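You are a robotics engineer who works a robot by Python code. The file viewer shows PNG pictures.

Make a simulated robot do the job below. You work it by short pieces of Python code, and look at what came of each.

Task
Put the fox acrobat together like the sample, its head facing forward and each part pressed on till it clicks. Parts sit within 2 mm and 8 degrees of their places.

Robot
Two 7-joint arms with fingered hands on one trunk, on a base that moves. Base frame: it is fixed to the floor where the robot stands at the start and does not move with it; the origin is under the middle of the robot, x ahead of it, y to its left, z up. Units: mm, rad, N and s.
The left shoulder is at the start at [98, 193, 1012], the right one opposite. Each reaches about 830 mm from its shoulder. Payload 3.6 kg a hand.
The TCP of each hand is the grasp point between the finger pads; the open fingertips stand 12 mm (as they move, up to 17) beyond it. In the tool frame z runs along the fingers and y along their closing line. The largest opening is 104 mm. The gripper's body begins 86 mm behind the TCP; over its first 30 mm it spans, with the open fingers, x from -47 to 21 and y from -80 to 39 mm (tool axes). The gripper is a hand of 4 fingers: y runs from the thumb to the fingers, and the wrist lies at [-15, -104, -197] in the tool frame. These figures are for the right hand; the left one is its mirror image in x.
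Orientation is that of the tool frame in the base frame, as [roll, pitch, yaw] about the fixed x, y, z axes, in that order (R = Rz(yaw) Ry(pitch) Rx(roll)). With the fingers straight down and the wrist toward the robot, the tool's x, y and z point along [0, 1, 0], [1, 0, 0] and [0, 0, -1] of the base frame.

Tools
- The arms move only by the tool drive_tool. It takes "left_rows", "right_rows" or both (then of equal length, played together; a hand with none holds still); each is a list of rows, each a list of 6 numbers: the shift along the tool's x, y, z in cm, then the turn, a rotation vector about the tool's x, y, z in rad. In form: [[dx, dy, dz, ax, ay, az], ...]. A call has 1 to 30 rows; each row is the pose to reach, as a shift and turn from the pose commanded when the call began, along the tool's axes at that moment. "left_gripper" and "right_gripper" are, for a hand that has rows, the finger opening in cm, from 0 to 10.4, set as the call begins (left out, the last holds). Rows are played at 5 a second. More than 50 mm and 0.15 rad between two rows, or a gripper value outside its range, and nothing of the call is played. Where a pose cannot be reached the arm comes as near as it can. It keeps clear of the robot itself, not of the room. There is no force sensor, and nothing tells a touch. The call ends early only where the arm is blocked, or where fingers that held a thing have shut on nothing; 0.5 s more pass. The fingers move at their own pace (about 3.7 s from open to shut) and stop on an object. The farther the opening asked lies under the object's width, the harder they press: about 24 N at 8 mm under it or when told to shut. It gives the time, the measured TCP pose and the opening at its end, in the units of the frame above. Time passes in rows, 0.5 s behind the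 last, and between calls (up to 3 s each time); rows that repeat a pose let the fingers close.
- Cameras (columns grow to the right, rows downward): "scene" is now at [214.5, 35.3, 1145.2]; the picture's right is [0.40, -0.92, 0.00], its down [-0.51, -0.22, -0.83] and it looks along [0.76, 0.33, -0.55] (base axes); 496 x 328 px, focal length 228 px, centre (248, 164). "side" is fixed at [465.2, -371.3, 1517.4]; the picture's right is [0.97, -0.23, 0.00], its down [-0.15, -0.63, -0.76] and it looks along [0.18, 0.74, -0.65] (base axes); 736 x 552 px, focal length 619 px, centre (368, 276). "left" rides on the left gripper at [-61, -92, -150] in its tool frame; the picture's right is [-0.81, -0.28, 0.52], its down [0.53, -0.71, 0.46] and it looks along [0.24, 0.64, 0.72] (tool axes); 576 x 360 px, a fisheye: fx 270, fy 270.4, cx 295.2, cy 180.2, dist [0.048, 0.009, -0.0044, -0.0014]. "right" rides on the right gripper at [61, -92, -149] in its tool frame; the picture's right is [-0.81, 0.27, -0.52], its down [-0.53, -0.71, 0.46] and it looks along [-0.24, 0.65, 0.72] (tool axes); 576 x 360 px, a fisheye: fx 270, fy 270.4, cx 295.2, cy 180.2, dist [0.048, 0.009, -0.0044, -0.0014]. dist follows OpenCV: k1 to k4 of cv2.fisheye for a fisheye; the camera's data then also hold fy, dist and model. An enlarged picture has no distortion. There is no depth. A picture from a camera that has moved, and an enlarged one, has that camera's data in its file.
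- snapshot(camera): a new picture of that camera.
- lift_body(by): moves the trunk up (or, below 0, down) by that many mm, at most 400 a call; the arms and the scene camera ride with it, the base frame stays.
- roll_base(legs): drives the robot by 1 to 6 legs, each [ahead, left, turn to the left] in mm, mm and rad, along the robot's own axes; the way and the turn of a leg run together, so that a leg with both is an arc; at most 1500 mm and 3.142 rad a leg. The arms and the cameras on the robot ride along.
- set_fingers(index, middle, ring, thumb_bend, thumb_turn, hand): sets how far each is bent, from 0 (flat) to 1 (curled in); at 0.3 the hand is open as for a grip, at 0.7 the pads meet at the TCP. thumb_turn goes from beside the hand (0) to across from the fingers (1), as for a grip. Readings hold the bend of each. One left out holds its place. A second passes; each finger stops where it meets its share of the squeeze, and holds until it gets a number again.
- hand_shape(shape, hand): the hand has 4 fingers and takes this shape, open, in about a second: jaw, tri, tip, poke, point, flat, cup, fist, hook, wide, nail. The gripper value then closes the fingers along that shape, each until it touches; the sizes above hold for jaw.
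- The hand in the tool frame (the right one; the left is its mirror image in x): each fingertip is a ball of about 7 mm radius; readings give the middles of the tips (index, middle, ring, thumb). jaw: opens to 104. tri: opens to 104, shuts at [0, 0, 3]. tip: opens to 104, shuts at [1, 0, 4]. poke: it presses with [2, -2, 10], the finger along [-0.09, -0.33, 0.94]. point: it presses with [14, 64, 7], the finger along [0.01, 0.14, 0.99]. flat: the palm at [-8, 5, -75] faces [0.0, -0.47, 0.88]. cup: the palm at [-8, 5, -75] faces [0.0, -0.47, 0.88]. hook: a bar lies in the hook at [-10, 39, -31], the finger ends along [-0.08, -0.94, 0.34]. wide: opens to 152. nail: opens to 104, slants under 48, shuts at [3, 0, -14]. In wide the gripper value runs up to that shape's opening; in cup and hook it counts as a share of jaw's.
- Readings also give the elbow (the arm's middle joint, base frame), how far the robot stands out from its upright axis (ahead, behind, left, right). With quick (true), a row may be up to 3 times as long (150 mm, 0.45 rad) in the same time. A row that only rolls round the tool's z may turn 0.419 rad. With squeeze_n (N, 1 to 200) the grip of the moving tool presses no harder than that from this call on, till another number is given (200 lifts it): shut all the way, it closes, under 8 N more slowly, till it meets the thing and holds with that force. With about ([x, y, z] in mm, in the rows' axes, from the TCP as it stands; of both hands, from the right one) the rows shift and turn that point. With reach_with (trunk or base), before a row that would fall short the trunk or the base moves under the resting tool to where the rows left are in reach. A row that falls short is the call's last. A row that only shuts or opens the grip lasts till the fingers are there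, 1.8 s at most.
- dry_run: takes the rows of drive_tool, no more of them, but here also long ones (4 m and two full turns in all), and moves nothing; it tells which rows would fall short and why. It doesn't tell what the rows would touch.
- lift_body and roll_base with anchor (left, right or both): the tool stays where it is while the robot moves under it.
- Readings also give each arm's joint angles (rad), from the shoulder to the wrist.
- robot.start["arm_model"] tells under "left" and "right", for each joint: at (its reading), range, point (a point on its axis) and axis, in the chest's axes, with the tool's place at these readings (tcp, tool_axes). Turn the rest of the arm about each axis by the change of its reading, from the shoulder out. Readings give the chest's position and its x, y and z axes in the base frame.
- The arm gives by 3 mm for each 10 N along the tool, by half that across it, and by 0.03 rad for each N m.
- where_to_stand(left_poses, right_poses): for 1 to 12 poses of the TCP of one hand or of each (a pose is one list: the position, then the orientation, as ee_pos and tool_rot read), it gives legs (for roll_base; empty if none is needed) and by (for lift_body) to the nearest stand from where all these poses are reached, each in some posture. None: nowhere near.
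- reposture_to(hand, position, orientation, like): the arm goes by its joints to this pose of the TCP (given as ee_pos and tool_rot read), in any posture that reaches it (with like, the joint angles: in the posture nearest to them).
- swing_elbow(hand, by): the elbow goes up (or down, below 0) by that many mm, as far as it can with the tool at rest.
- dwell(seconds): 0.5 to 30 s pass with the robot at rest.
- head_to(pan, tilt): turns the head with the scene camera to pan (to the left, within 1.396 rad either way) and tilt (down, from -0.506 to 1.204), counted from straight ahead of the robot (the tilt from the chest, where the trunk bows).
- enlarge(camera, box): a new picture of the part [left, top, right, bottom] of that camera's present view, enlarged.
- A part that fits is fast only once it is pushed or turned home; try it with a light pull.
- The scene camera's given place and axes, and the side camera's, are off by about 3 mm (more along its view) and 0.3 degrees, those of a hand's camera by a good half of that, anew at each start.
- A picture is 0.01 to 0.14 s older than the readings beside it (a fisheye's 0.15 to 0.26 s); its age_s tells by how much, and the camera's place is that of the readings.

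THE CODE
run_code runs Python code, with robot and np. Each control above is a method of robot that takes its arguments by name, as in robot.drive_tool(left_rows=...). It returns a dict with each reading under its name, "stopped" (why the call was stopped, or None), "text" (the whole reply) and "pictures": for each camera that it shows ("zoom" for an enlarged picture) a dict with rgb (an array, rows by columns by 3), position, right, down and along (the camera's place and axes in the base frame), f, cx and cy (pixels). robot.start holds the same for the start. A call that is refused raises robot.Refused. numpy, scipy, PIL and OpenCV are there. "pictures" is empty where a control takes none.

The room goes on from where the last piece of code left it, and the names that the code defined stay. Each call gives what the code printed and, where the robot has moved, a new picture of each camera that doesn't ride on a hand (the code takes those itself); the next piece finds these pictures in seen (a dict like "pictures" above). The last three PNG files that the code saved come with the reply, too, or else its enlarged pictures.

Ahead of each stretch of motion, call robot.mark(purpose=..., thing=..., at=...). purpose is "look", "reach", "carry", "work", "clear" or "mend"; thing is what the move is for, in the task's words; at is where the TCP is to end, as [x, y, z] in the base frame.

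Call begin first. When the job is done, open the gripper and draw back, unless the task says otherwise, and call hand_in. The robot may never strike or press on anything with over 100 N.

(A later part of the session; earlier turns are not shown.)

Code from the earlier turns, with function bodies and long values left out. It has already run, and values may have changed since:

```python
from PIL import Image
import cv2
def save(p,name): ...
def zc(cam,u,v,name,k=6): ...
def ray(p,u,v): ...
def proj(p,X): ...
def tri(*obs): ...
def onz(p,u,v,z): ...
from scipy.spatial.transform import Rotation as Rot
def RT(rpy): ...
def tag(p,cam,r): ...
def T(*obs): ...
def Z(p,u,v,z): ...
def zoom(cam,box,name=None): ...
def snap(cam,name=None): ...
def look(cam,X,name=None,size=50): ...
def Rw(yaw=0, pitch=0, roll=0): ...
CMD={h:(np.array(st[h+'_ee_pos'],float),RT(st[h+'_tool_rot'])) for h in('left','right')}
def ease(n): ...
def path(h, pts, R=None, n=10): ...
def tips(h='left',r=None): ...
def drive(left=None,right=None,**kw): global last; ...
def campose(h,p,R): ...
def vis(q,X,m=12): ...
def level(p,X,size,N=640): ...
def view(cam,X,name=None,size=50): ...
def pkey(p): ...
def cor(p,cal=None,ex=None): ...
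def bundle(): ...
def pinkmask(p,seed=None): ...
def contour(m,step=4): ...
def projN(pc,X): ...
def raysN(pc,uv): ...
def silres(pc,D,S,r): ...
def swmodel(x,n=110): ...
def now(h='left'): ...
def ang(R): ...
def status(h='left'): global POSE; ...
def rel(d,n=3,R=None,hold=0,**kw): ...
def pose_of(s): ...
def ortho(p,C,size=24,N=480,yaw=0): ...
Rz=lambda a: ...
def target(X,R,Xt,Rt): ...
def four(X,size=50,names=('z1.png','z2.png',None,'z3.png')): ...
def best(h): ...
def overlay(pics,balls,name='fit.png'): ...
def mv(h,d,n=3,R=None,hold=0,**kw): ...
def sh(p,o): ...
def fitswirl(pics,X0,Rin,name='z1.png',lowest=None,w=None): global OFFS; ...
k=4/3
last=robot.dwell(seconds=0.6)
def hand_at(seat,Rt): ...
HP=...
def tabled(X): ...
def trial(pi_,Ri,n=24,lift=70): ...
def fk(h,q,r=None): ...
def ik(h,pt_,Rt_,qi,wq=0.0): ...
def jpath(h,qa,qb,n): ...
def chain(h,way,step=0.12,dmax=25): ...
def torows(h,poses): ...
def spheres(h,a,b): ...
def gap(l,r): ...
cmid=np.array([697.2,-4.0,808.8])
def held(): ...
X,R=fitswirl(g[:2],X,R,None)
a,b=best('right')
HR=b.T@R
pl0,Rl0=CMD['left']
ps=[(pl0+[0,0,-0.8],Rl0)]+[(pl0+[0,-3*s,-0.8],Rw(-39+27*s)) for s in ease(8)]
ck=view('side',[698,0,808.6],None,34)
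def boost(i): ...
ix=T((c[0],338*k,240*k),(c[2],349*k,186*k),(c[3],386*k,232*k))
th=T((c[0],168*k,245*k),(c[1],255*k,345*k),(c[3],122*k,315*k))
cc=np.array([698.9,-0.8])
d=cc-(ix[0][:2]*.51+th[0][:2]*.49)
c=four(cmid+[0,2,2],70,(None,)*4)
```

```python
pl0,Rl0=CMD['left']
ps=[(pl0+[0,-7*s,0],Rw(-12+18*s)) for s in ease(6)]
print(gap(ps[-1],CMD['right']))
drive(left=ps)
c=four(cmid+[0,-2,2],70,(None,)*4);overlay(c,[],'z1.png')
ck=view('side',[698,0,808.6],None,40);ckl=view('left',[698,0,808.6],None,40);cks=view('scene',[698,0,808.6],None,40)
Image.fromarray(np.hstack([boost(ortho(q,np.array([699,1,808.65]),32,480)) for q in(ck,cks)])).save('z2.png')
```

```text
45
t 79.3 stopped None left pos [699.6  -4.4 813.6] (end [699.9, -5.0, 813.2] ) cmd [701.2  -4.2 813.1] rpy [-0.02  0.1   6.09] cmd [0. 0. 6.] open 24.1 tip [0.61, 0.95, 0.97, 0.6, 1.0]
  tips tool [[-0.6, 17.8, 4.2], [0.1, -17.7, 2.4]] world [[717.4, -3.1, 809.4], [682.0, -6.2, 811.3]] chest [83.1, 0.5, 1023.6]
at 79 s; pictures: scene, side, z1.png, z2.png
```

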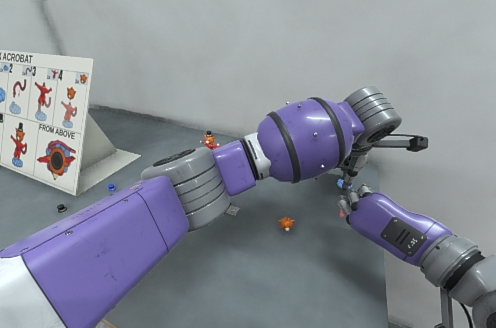

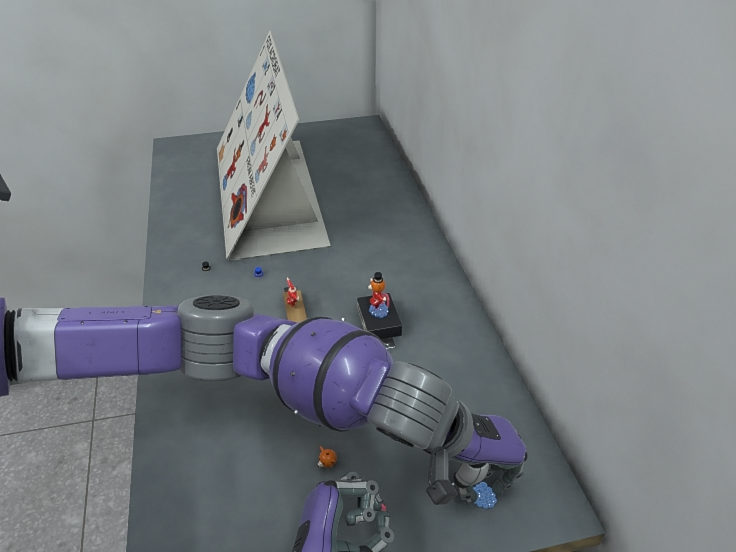

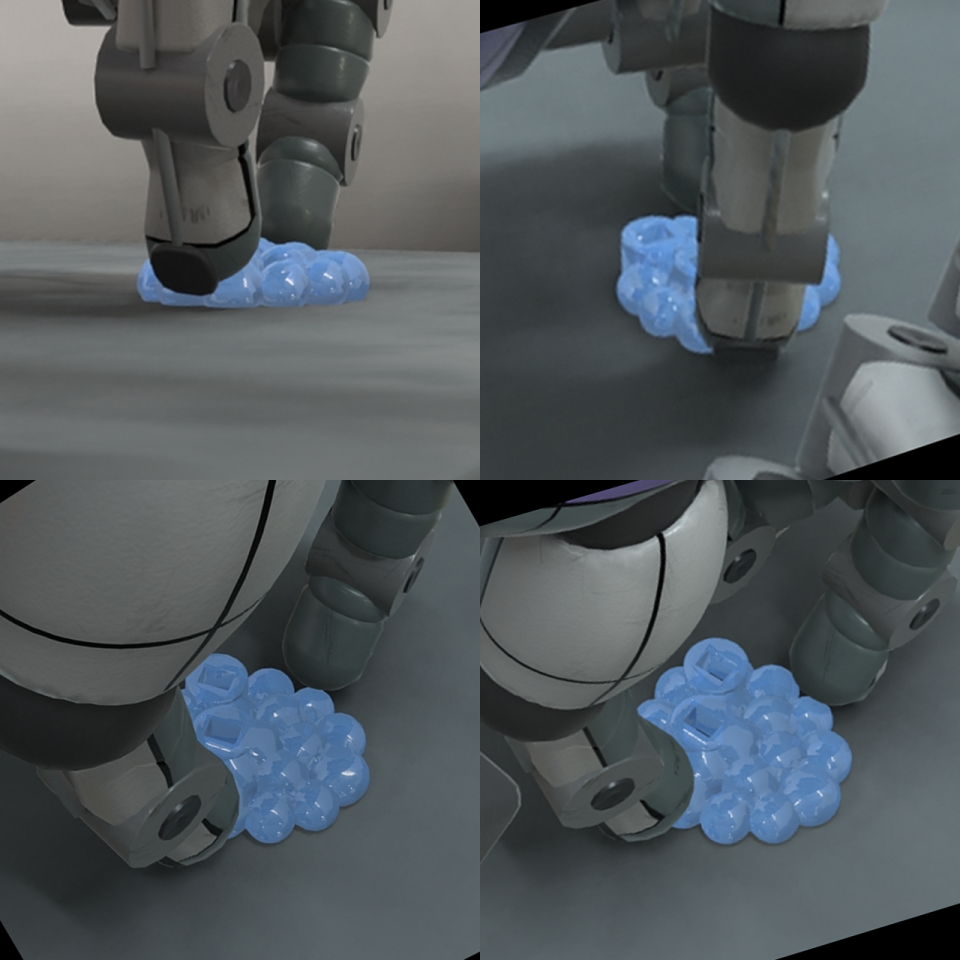

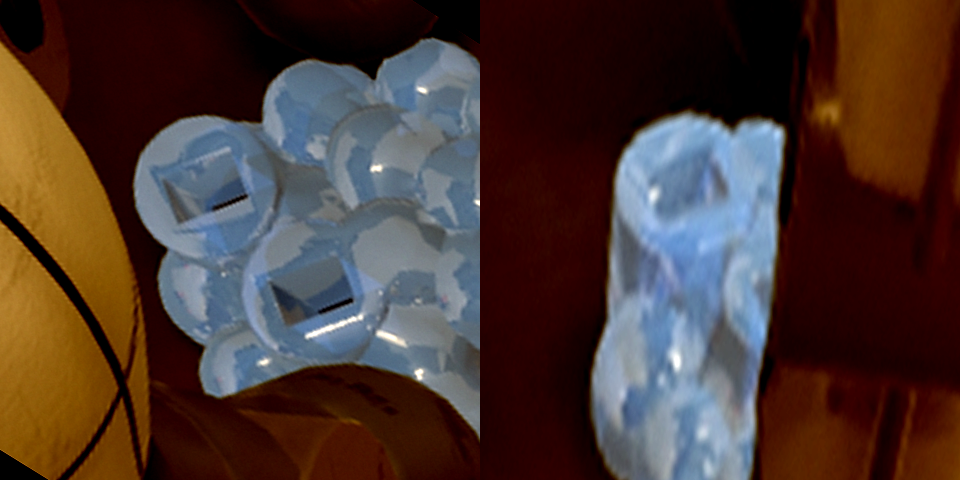

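```python
robot.mark(purpose='clear',thing='cloud base',at=[700,195,826])
pl0,Rl0=CMD['left']
ps=[CMD['left']]*2+path('left',[pl0+[0,0,45],[700,120,850],[700,195,826]],Rw(-20),12)
print(robot.dry_run(left_rows=torows('left',ps))['text'].split('\n')[0])
drive(left=ps,left_gripper=3.4)
ck=view('side',[699,0,808.6],None,30);ckl=view('left',[699,0,808.6],None,30);cks=view('scene',[699,0,808.6],None,30)
Image.fromarray(np.hstack([boost(ortho(q,np.array([699,0,808.65]),20,500)) for q in(ck,ckl)])).save('z2.png')
X,R=held();g=four(X+R@[3,-14,12],70,(None,)*4)
X,R=fitswirl(g,X,R,'fit.png')
a,b=best('right');print('in hand change',Rot.from_matrix(b.T@R@HR.T).as_rotvec(degrees=True).round(1));status('right')
```

```text
every row is in reach
t 83.0 stopped None left pos [700.8 195.1 824.9] (end [701.3, 195.5, 825.9] ) cmd [700. 195. 826.] rpy [ -0.22   0.03 -19.82] cmd [  0.   0. -20.] open 35.8 tip [0.56, 0.93, 0.95, 0.56, 1.0]
  tips tool [[-0.3, 24.0, 3.9], [0.5, -25.1, 2.8]] world [[723.2, 186.7, 821.0], [677.3, 204.1, 822.1]] chest [82.0, 0.1, 1024.4]
left out of view 655.9631730692877 67.30219075075307
swirl seat [546.6   -3.31 845.54] rpy [-0.2 -3.2 33.6] offs [ 0.05  0.5   1.04  0.59  0.04 -0.23] med 0.22
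in hand change [-10.3  -0.1  -4.5]
t 83.0 stopped None right pos [572.4 -22.8 864.4] (end [574.0, -22.5, 865.4] ) cmd [572. -22. 865.] rpy [-70.55 -19.3   96.48] cmd [-70.38 -19.48  96.6 ] open 0.2 nail [0.76, 0.97, 0.99, 0.5, 1.0]
  tips tool [[4.2, 4.8, -13.0], [3.8, -10.5, -15.1]] world [[558.3, -20.0, 866.3], [558.1, -34.9, 862.3]] chest [82.0, 0.1, 1024.4]
at 83 s; pictures: scene, side, z2.png, fit.png
```

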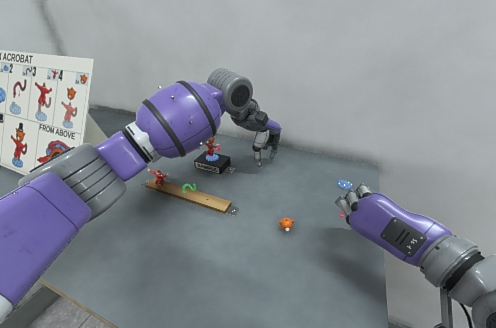

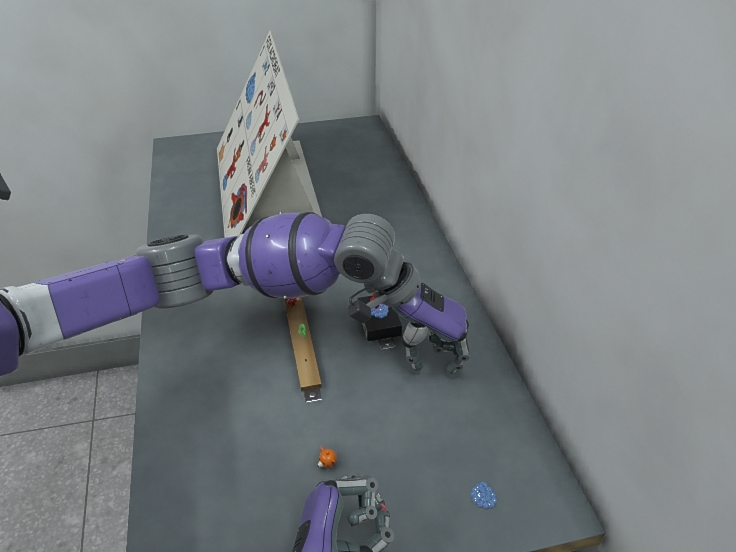

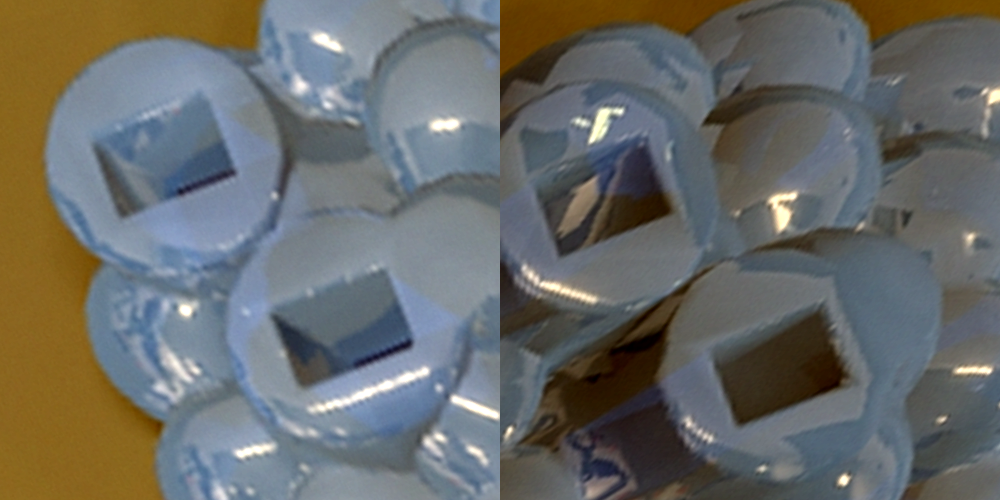

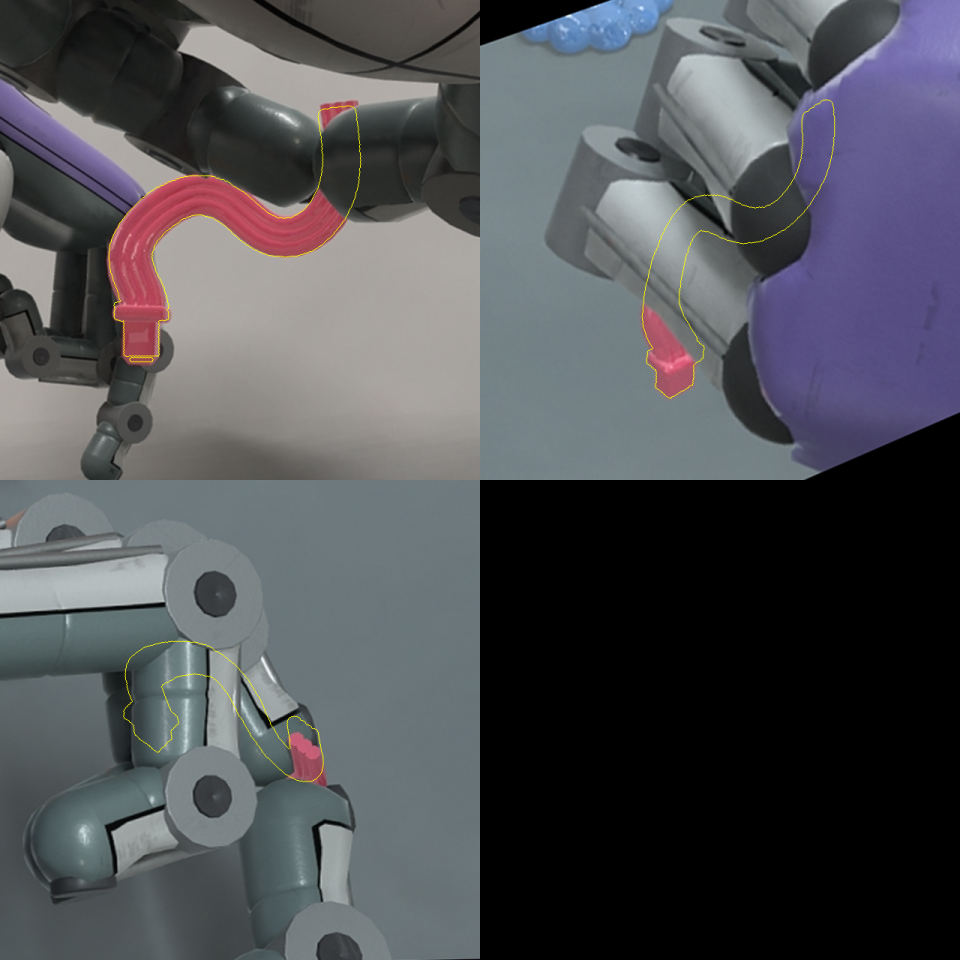

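```python
SS=np.array([702.76,3.44,808.65]);SB=np.array([695.92,-3.74,808.62]);cy=21.6
Xe=np.array([548.3,-2.0,845.5]);Re=Rot.from_euler('xyz',[-0.5,-1,25],degrees=True).as_matrix()
def target(h,X,R,Xt,Rt):
    p_,Rc=CMD[h];M=Rt@R.T
    return np.array(Xt)+M@(p_-X),M@Rc
def clear(a,b): return {k_:round(float(tabled(a+b@v)-r))for k_,(v,r) in HP.items() if k_ in('camback','j7','base','thenar','thIP')}
pt,Rt=target('right',Xe,Re,SS+[0,0,13],Rz(cy));print(pt,ang(Rt),clear(pt,Rt),clear(pt-[0,0,13],Rt))
ps=path('right',[pt+[-30,0,25],pt],Rt,12)
t=robot.dry_run(right_rows=torows('right',ps+[(pt-[0,0,13],Rt)]))['text'].split('\n')[0];print(t);assert t.startswith('every')
robot.mark(purpose='carry',thing='pink swirl',at=(pt-[0,0,12]).round(1).tolist())
drive(right=ps);print(last['right_joint angles'],last['right_elbow'])
g=four(SS+[5,-10,18],64,('z1.png',None,'z2.png',None))
X,R=fitswirl(g[:3],SS+[0,0,13],Rz(cy),None);X,R=fitswirl(g[:3],X,R,'fit.png')
```

```text
[725.60824345 -17.96115972 840.67335759] [-69.2  -19.64  92.81] {'camback': 19, 'j7': 49, 'thenar': 27, 'thIP': 22, 'base': 34} {'camback': 19, 'j7': 37, 'thenar': 14, 'thIP': 9, 'base': 21}
every row is in reach
t 85.9 stopped None right pos [727.8 -17.3 840.9] (end [725.8, -17.4, 840.3] ) cmd [725.6 -18.  840.7] rpy [-69.52 -19.39  93.02] cmd [-69.2  -19.64  92.81] open 0.2 nail [0.76, 0.97, 0.99, 0.5, 1.0]
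  tips tool [[4.2, 4.8, -13.0], [3.8, -10.5, -15.1]] world [[713.9, -13.7, 843.1], [712.9, -28.6, 839.0]] chest [82.1, 0.1, 1023.9]
[1.323, 0.298, -0.497, 1.522, -2.018, 0.545, 1.553] [308.0, -269.4, 791.6]
swirl seat [701.8    0.16 822.62] rpy [ 0.6 -1.3 25.6] offs [-2.15  1.03  0.93 -1.24 -0.21  3.15] med 0.134
swirl seat [702.09  -2.03 822.3 ] rpy [-0.5 -1.7 26.5] offs [-3.73  1.25  1.58 -1.61 -1.15  4.19] med 0.192
at 86 s; pictures: scene, side, z1.png, z2.png, fit.png
```

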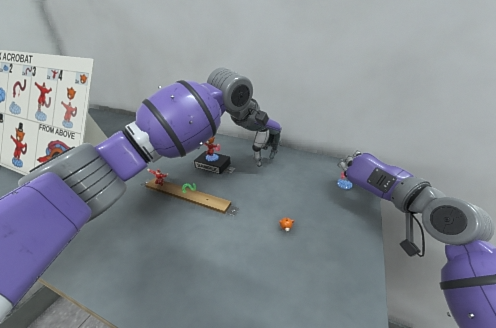

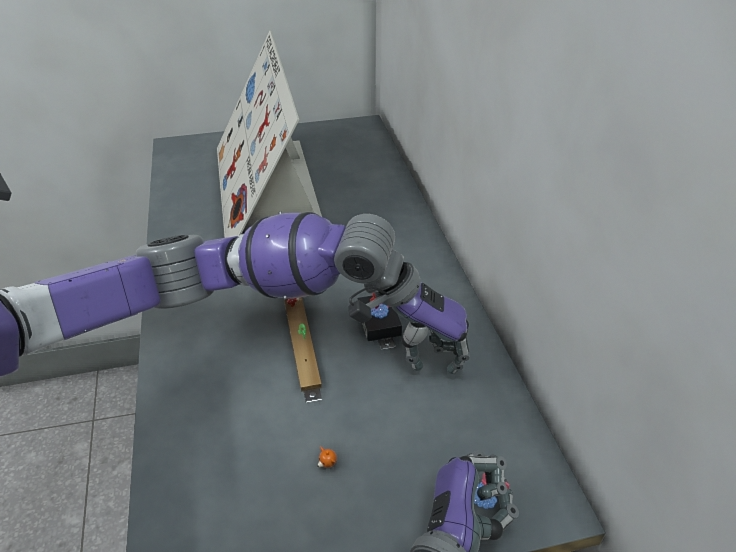

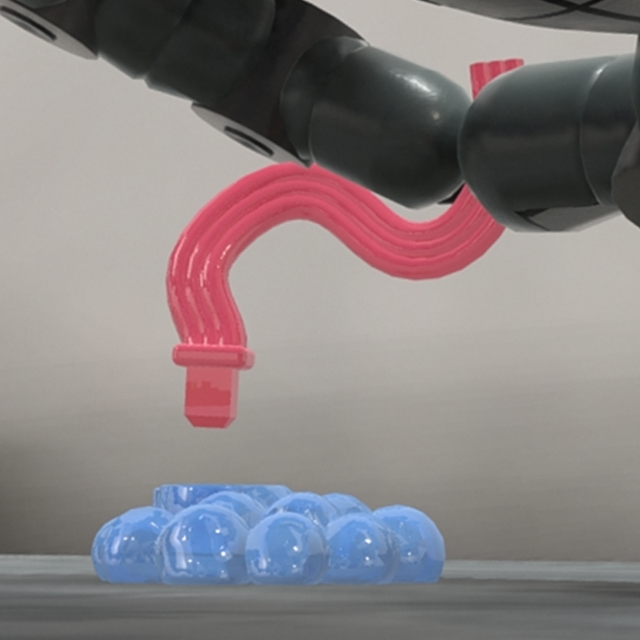

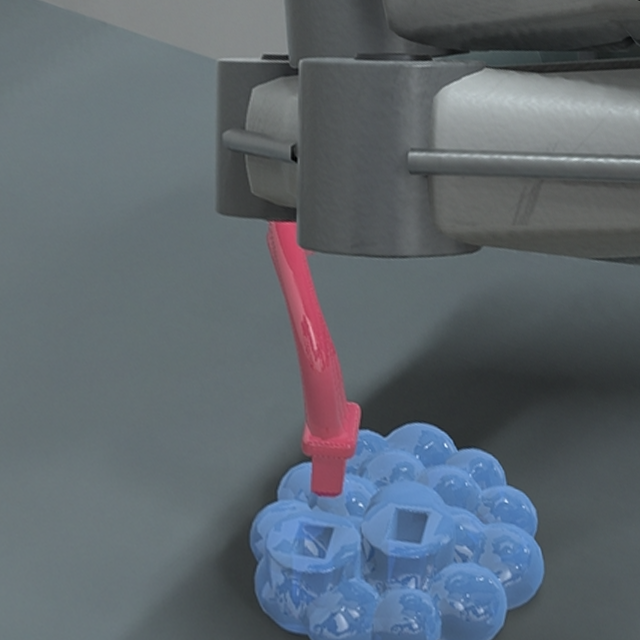

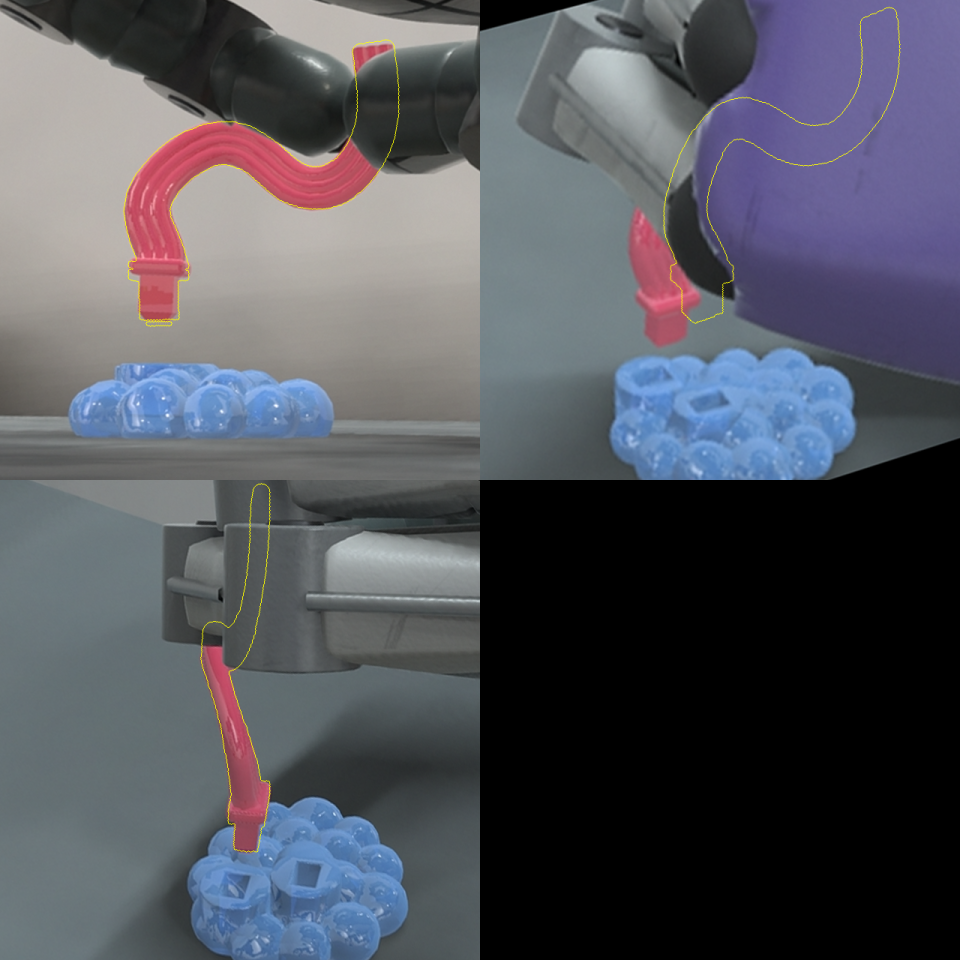

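```python
def pinkmask(p,seed=None):
    a=cv2.GaussianBlur(np.asarray(p['rgb']).astype(np.float32),(0,0),1.0)
    s=(a[...,0]-a[...,1])/(a[...,0]+1)+ (a[...,2]-a[...,1])/(a[...,0]+1)*0.6
    m=((s>0.27)&(a[...,0]>100)&(a[...,0]>a[...,2]+22)).astype(np.uint8)
    return cv2.morphologyEx(m,cv2.MORPH_CLOSE,np.ones((3,3)))
X,R=fitswirl(g[:3],SS+[0,0,12.5],Rz(24),None);X,R=fitswirl(g[:3],X,R,None)
q=four(SS+[-1,0,7],28,('z1.png','z2.png','z3.png',None))
```

```text
swirl seat [700.9    1.51 821.  ] rpy [ 0.1 -2.6 26.9] offs [-0.35 -0.37  0.3  -0.23 -0.37  1.27] med 0.074
swirl seat [700.83   1.28 820.88] rpy [-0.5 -1.7 27.2] offs [-0.31 -0.32  0.23 -0.11 -0.4   0.78] med 0.102
at 86 s; pictures: z1.png, z2.png, z3.png
```

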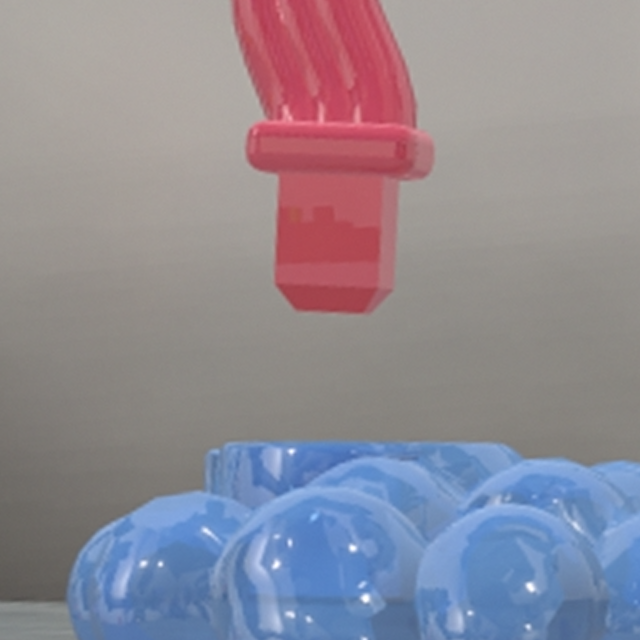

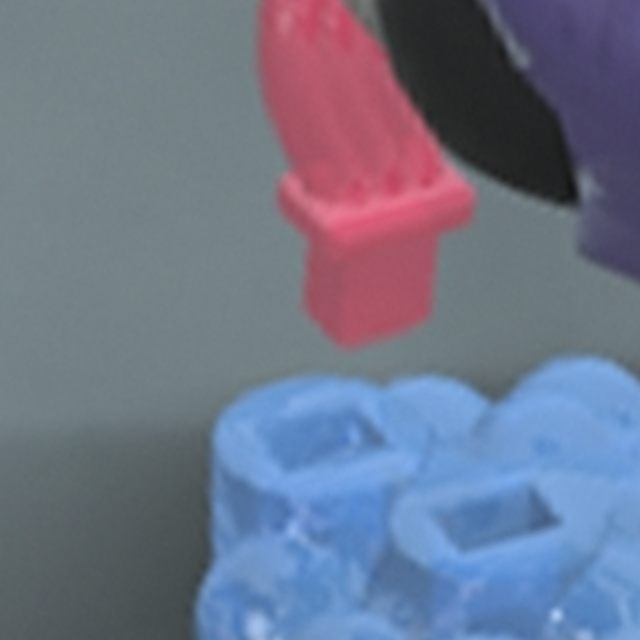

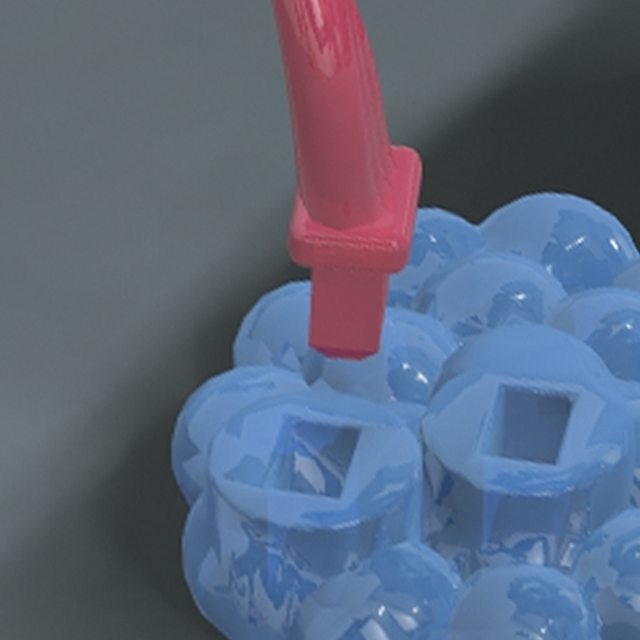

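```python
def reg(p,u,v,X):
    pc=cor(p);o,d=ray(pc,u,v);w=X-o;pc['position']=o+(w-d*(w@d));return pc
qr=[reg(q[0],312.5,449,SS),reg(q[1],321.5,436,SS),reg(q[2],314.75,457.5,SS)]
tipw=tri((qr[0],335,312),(qr[1],369,315),(qr[2],351,337));colw=tri((qr[0],341,123),(qr[1],376,190),(qr[2],356,190))
print(tipw,colw,'rel cloud frame',Rz(cy).T@(tipw[0]-SS),Rz(cy).T@(colw[0]-SS))
a,b=best('right');cm=a+b@HP['camback'][0];print('cam housing',cm)
e=view('scene',cm+[0,20,0],'z1.png',110)
sn=snap('scene');im=np.asarray(sn['rgb']).astype(int)
for v in(225,240,255,270):
    row=im[v,370:400].sum(1);u=370+np.argmax(np.diff(row))+.5;print(u,Z(sn,u,v,800.4))
```

```text
(array([702.2,   1.5, 814.8]), [0.3, 0.5, 0.2]) (array([701.9,   1.1, 822.5]), [0.3, 0.4, 0.2]) rel cloud frame [-1.23483646 -1.59761663  6.15      ] [-1.66101923 -1.85908986 13.85      ]
cam housing [ 561.51899069 -118.98409493  802.99919738]
381.5 [597.5 -82.1 800.4]
389.5 [564.2 -93.5 800.4]
381.5 [524.3 -78.4 800.4]
397.5 [ 504.2 -100.5  800.4]
at 86 s; pictures: z1.png
```

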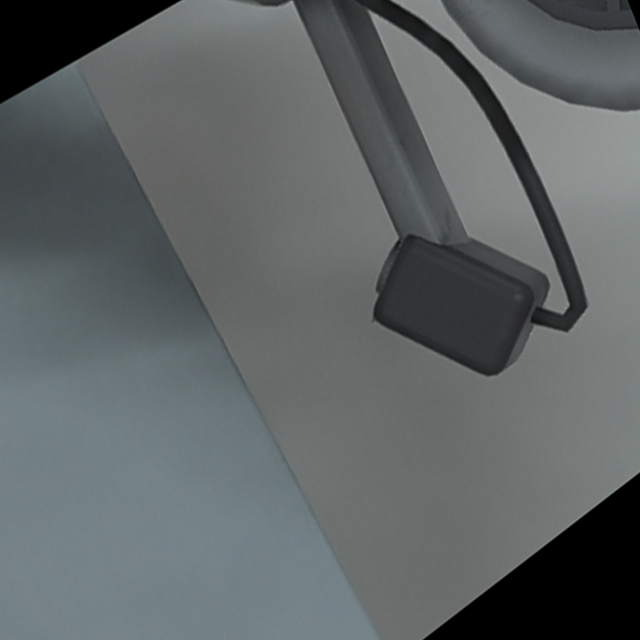

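```python
Re=Rot.from_euler('xyz',[1.0,-2.5,27.5],degrees=True).as_matrix()
pt,Rt=target('right',tipw[0],Re,SS+[0,0,1.3],Rz(22.8));print(pt,clear(pt-[0,0,7],Rt))
drive(right=path('right',[pt],Rt,4))
q=four(SS+[-1,0,5],28,('z1.png','z2.png','z3.png',None))
```

```text
[725.35197557 -17.02920781 835.77106511] {'camback': 5, 'j7': 41, 'thenar': 19, 'thIP': 11, 'base': 27}
t 87.2 stopped None right pos [726.8 -17.3 837.4] (end [727.1, -18.8, 835.7] ) cmd [725.4 -17.  835.8] rpy [-67.21 -17.64  87.38] cmd [-67.26 -17.68  87.46] open 0.2 nail [0.76, 0.97, 0.99, 0.5, 1.0]
  tips tool [[4.2, 4.8, -13.0], [3.8, -10.5, -15.1]] world [[713.4, -12.4, 840.0], [711.0, -27.3, 836.4]] chest [82.1, 0.1, 1024.2]
at 87 s; pictures: scene, side, z1.png, z2.png, z3.png
```

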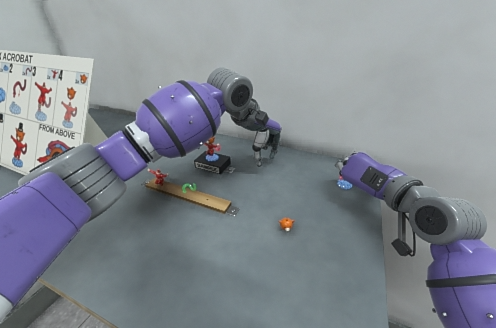

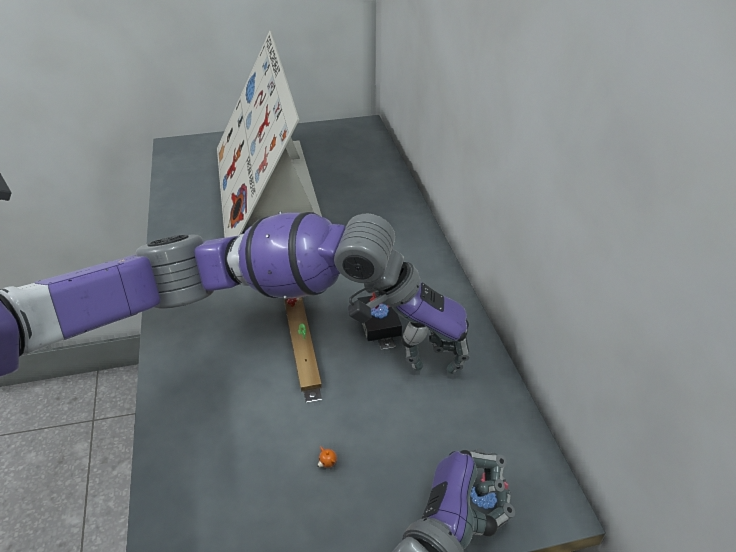

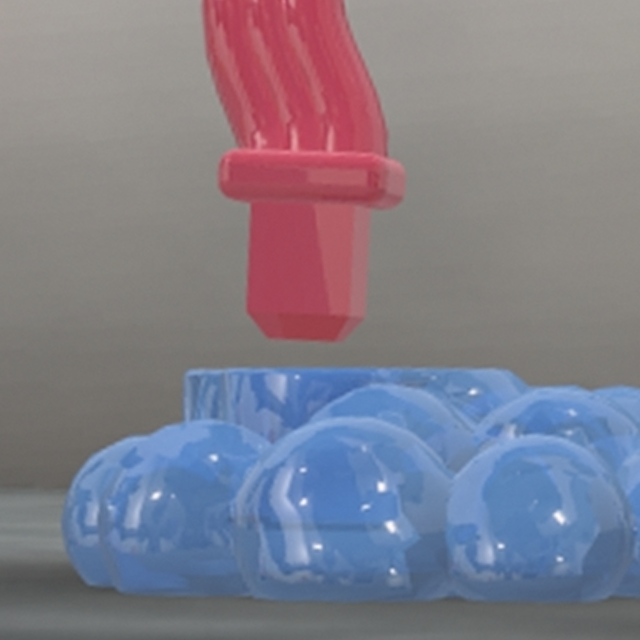

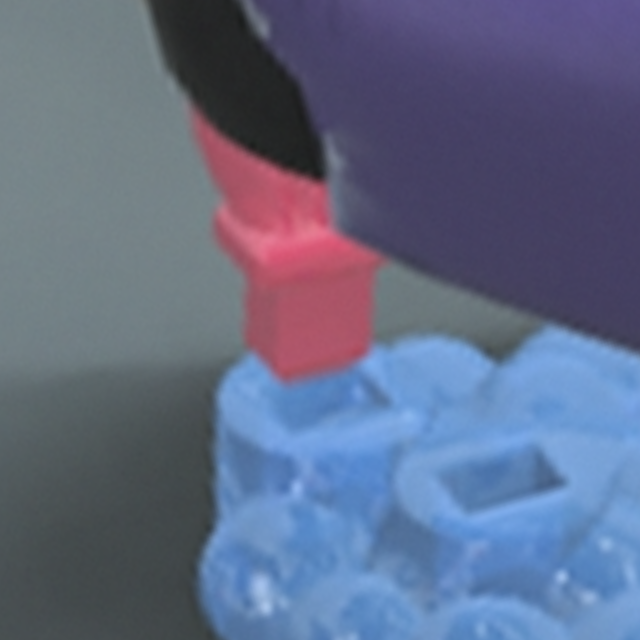

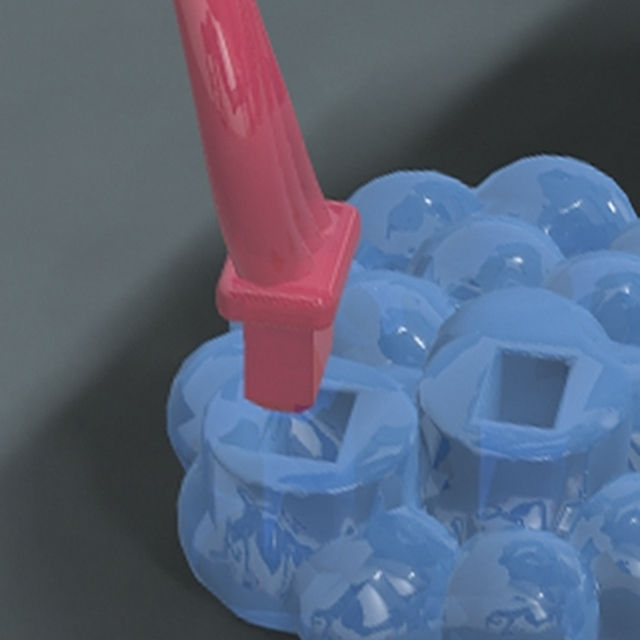

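```python
p0,Rc=CMD['right'];d=Rz(cy)@np.array([-0.9,-0.1,0])
ps=[(p0+d*s+[0,0,z],Rc) for s,z in((.6,0),(1,-.1),(1,-.4),(1,-1.0),(1,-1.8),(1,-2.6),(1,-3.3))]
drive(right=ps)
q=four(SS+[-1,0,5],28,('z1.png','z2.png','z3.png',None))
```

```text
t 89.1 stopped None right pos [726.5 -17.7 831.6] (end [726.1, -18.9, 833.5] ) cmd [724.6 -17.5 832.5] rpy [-67.14 -17.64  87.36] cmd [-67.26 -17.68  87.46] open 0.2 nail [0.76, 0.97, 0.99, 0.5, 1.0]
  tips tool [[4.2, 4.8, -13.0], [3.8, -10.5, -15.1]] world [[713.1, -12.8, 834.2], [710.6, -27.7, 830.7]] chest [82.1, 0.1, 1024.2]
at 89 s; pictures: scene, side, z1.png, z2.png, z3.png
```

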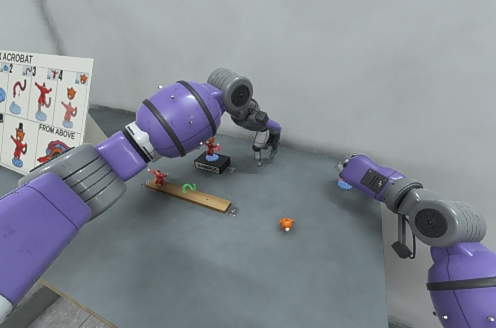

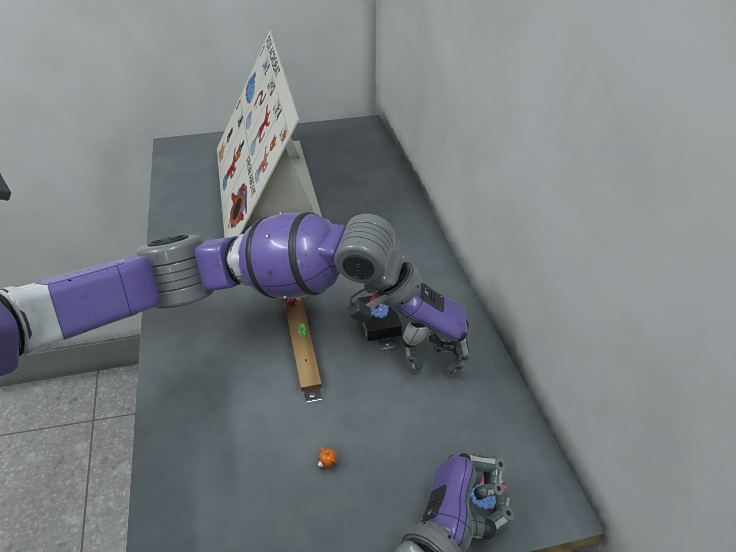

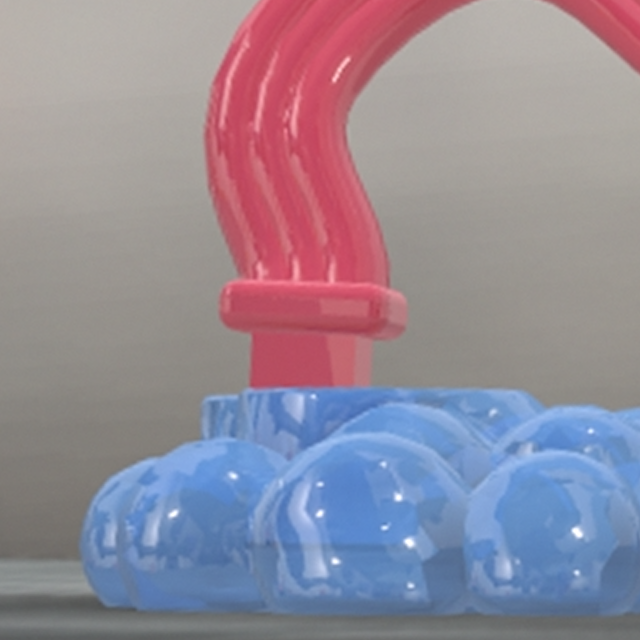

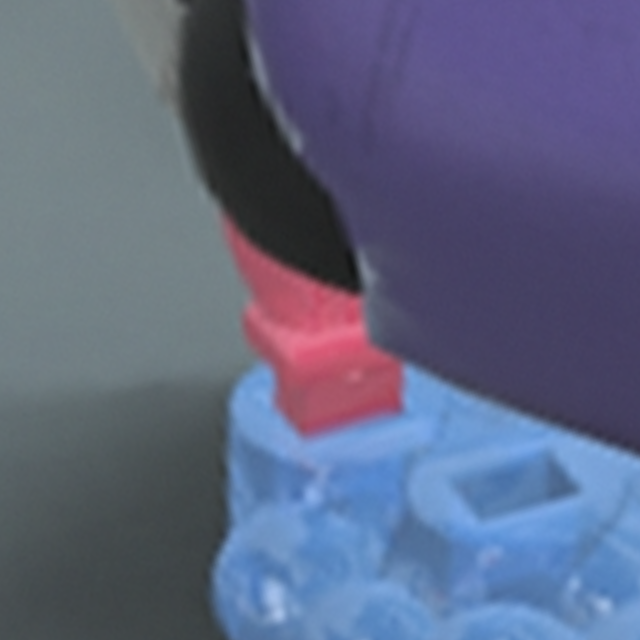

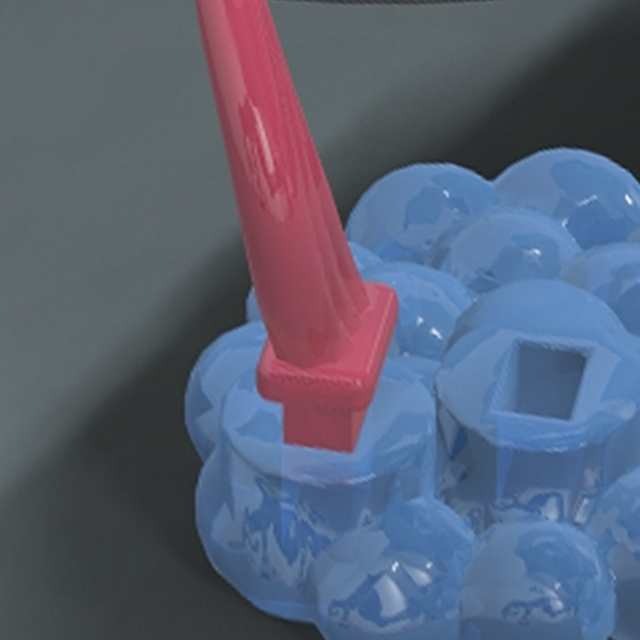

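```python
robot.mark(purpose='work',thing='pink swirl',at=(CMD['right'][0]-[0,0,2.8]).round(1).tolist())
mv('right',[0,0,-2.8],4)
q=four(SS+[-1,0,5],28,('z1.png',None,'z3.png',None));w=view('right',SS+[5,-10,12],'z2.png',60)
```

```text
t 90.4 stopped None right pos [726.6 -18.  828.5] (end [726.7, -17.7, 830.9] ) cmd [724.6 -17.5 829.7] rpy [-67.18 -17.62  87.31] cmd [-67.26 -17.68  87.46] open 0.2 nail [0.76, 0.97, 0.99, 0.5, 1.0]
  tips tool [[4.2, 4.8, -13.0], [3.8, -10.5, -15.1]] world [[713.2, -13.2, 831.0], [710.7, -28.0, 827.5]] chest [82.0, 0.1, 1024.2]
at 90 s; pictures: scene, side, z1.png, z3.png, z2.png
```

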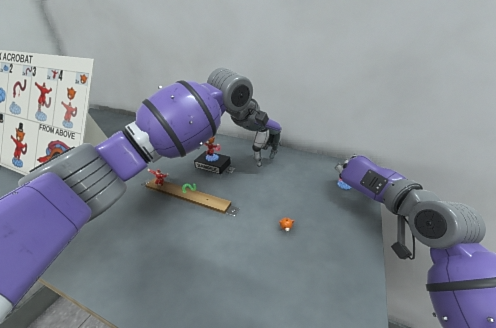

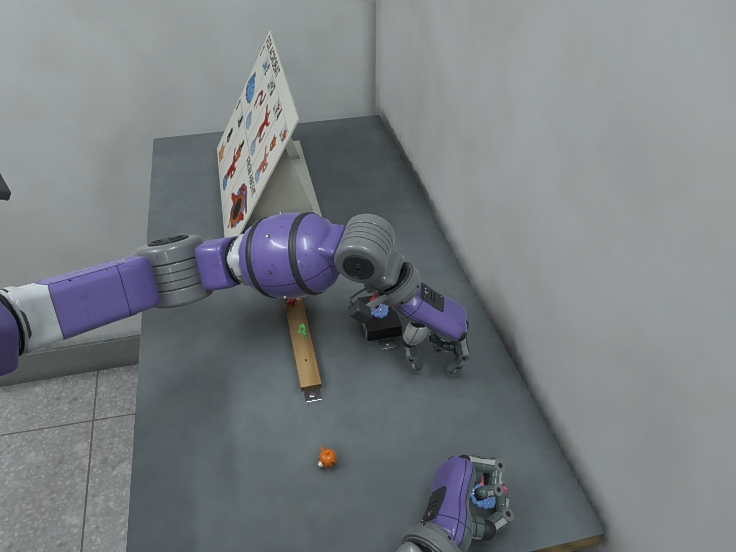

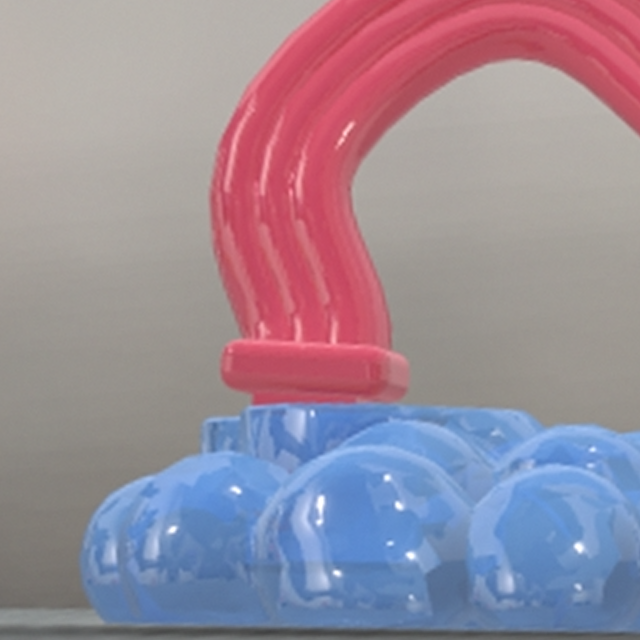

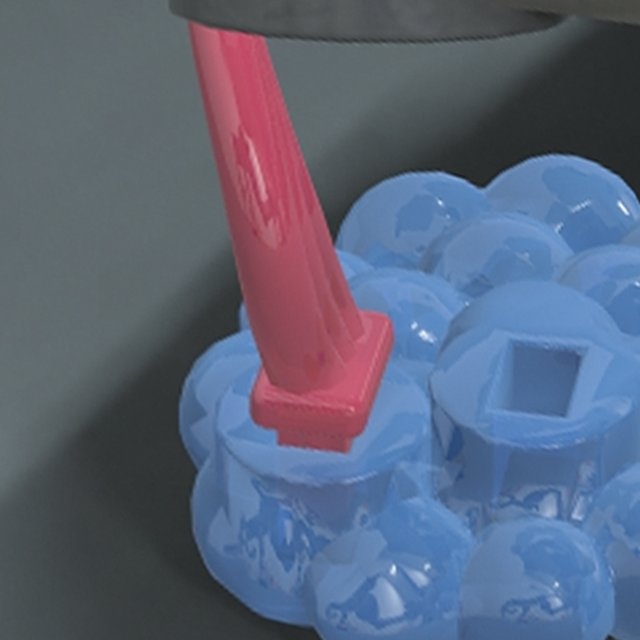

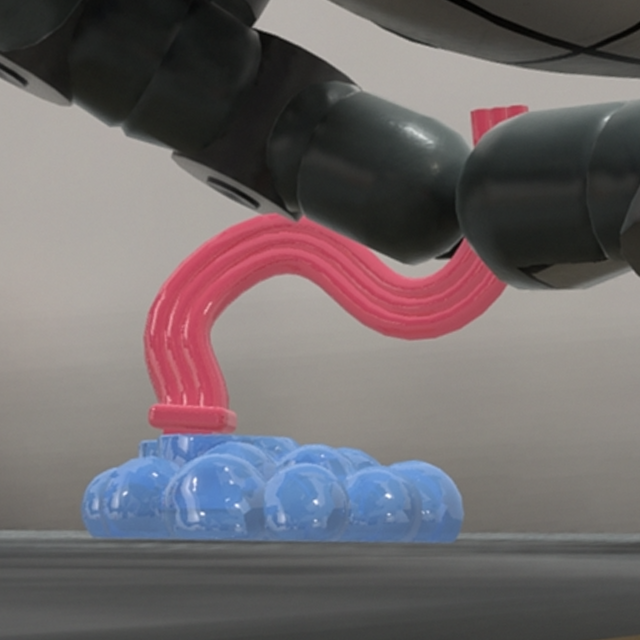

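```python
Rnow=CMD['right'][1];cands=[];rng=np.random.default_rng(1)
tg=[[700,0,800],[697,-4,895],[520,384,815],[520,384,860],[520,88,805],[520,88,830]]
for i in range(6000):
    rv=rng.normal(size=3)*0.6;R_=Rot.from_rotvec(rv).as_matrix()@Rnow
    cam=np.array([rng.uniform(590,680),rng.uniform(-330,-240),rng.uniform(840,880)])
    a=cam-R_@[61,-92,-149]
    S_,r_=spheres('right',a,R_)
    if (S_[:,1]+r_).max()>-115 or (S_[:,0]+r_).max()>795: continue
    q_=campose('right',a,R_)
    if not all(vis(q_,X_,18) for X_ in tg): continue
    cands.append((np.degrees(np.linalg.norm(rv))-(cam[0]-600)*.15,a,R_,cam))
cands.sort(key=lambda c:c[0]);print(len(cands));good=[]
back=CMD['right'][0]+Rz(cy)@[-45,-3,6]
for c in cands[:40]:
    ps=chain('right',[(back,Rnow),(c[1],c[2])])
    t=robot.dry_run(right_rows=torows('right',ps))['text']
    if t.startswith('every'):
        good.append(c);print(round(c[0]),c[1].round(),ang(c[2]),c[3].round(),'wrist',(c[1]+c[2]@[-15,-104,-197]).round(),min(round(float(min(tabled(a+b@v)-r for v,r in HP.values()))) for a,b in ps))
    if len(good)>7: break
```

```text
86
38 [ 682. -150.  931.] [-77.27 -21.51 128.67] [ 605. -309.  872.] wrist [ 608. -360.  946.] 15
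39 [ 704. -164.  866.] [-52.69 -36.77 111.7 ] [ 596. -313.  845.] wrist [ 627. -369.  909.] 15
42 [ 736. -189.  907.] [-54.29 -50.57 107.08] [ 612. -318.  860.] wrist [ 640. -390.  907.] 15
43 [ 678. -157.  933.] [-78.24 -22.72 135.79] [ 620. -322.  870.] wrist [ 629. -375.  943.] 15
44 [ 704. -159.  905.] [-67.42 -44.41 123.95] [ 608. -304.  841.] wrist [ 634. -371.  896.] 15
44 [ 676. -151.  891.] [-78.02  -7.07 135.3 ] [ 627. -325.  851.] wrist [ 621. -363.  934.] 15
44 [ 709. -174.  944.] [-66.08 -48.69 117.76] [ 597. -306.  877.] wrist [ 620. -378.  927.] 15
44 [ 750. -154.  899.] [-38.61 -50.59  97.82] [ 626. -291.  878.] wrist [ 666. -359.  923.] 15
at 90 s; pictures: scene, side
```

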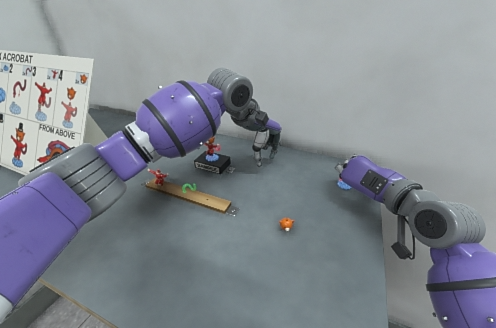

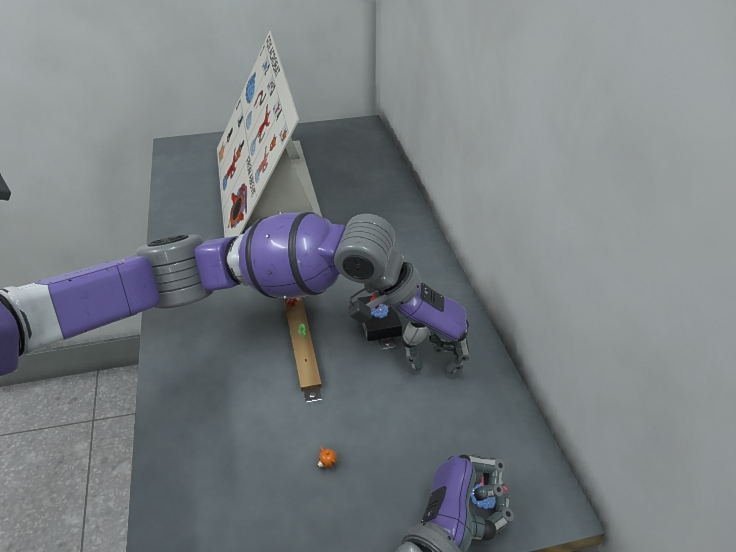

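```python
RR=Rw(128,-25,-68);pR=np.array([632,-318,850])-RR@[61,-92,-149];q_=campose('right',pR,RR)
print(pR,[proj(q_,X_).round().tolist() for X_ in tg+[[380,530,806],pR]])
robot.mark(purpose='clear',thing='pink swirl',at=pR.round(1).tolist())
p0,Rc=CMD['right']
ps=[(p0+Rc@[0,-1.5*s,0]+[0,0,1.0*s],Rc) for s in(.5,1,1)]
drive(right=ps,right_gripper=1.05)
q=four(SS+[5,-12,14],64,('z1.png',None,'z2.png','z3.png'))
```

```text
[ 707.72980049 -153.42010758  889.55320884] [[191.0, 174.0], [270.0, 172.0], [220.0, 71.0], [238.0, 72.0], [205.0, 39.0], [222.0, 40.0], [222.0, 34.0], [293.0, 232.0]]
t 92.3 stopped None right pos [726.2 -19.3 828.8] (end [726.8, -19.7, 830.0] ) cmd [724.5 -18.9 830.2] rpy [-67.22 -17.71  87.41] cmd [-67.26 -17.68  87.46] open 11.0 nail [0.73, 0.93, 0.95, 0.5, 1.0]
  tips tool [[3.6, 13.1, -11.8], [2.0, -14.4, -15.1]] world [[714.5, -6.7, 834.0], [710.8, -33.6, 828.3]] chest [82.1, 0.1, 1024.2]
at 92 s; pictures: scene, side, z1.png, z2.png, z3.png
```

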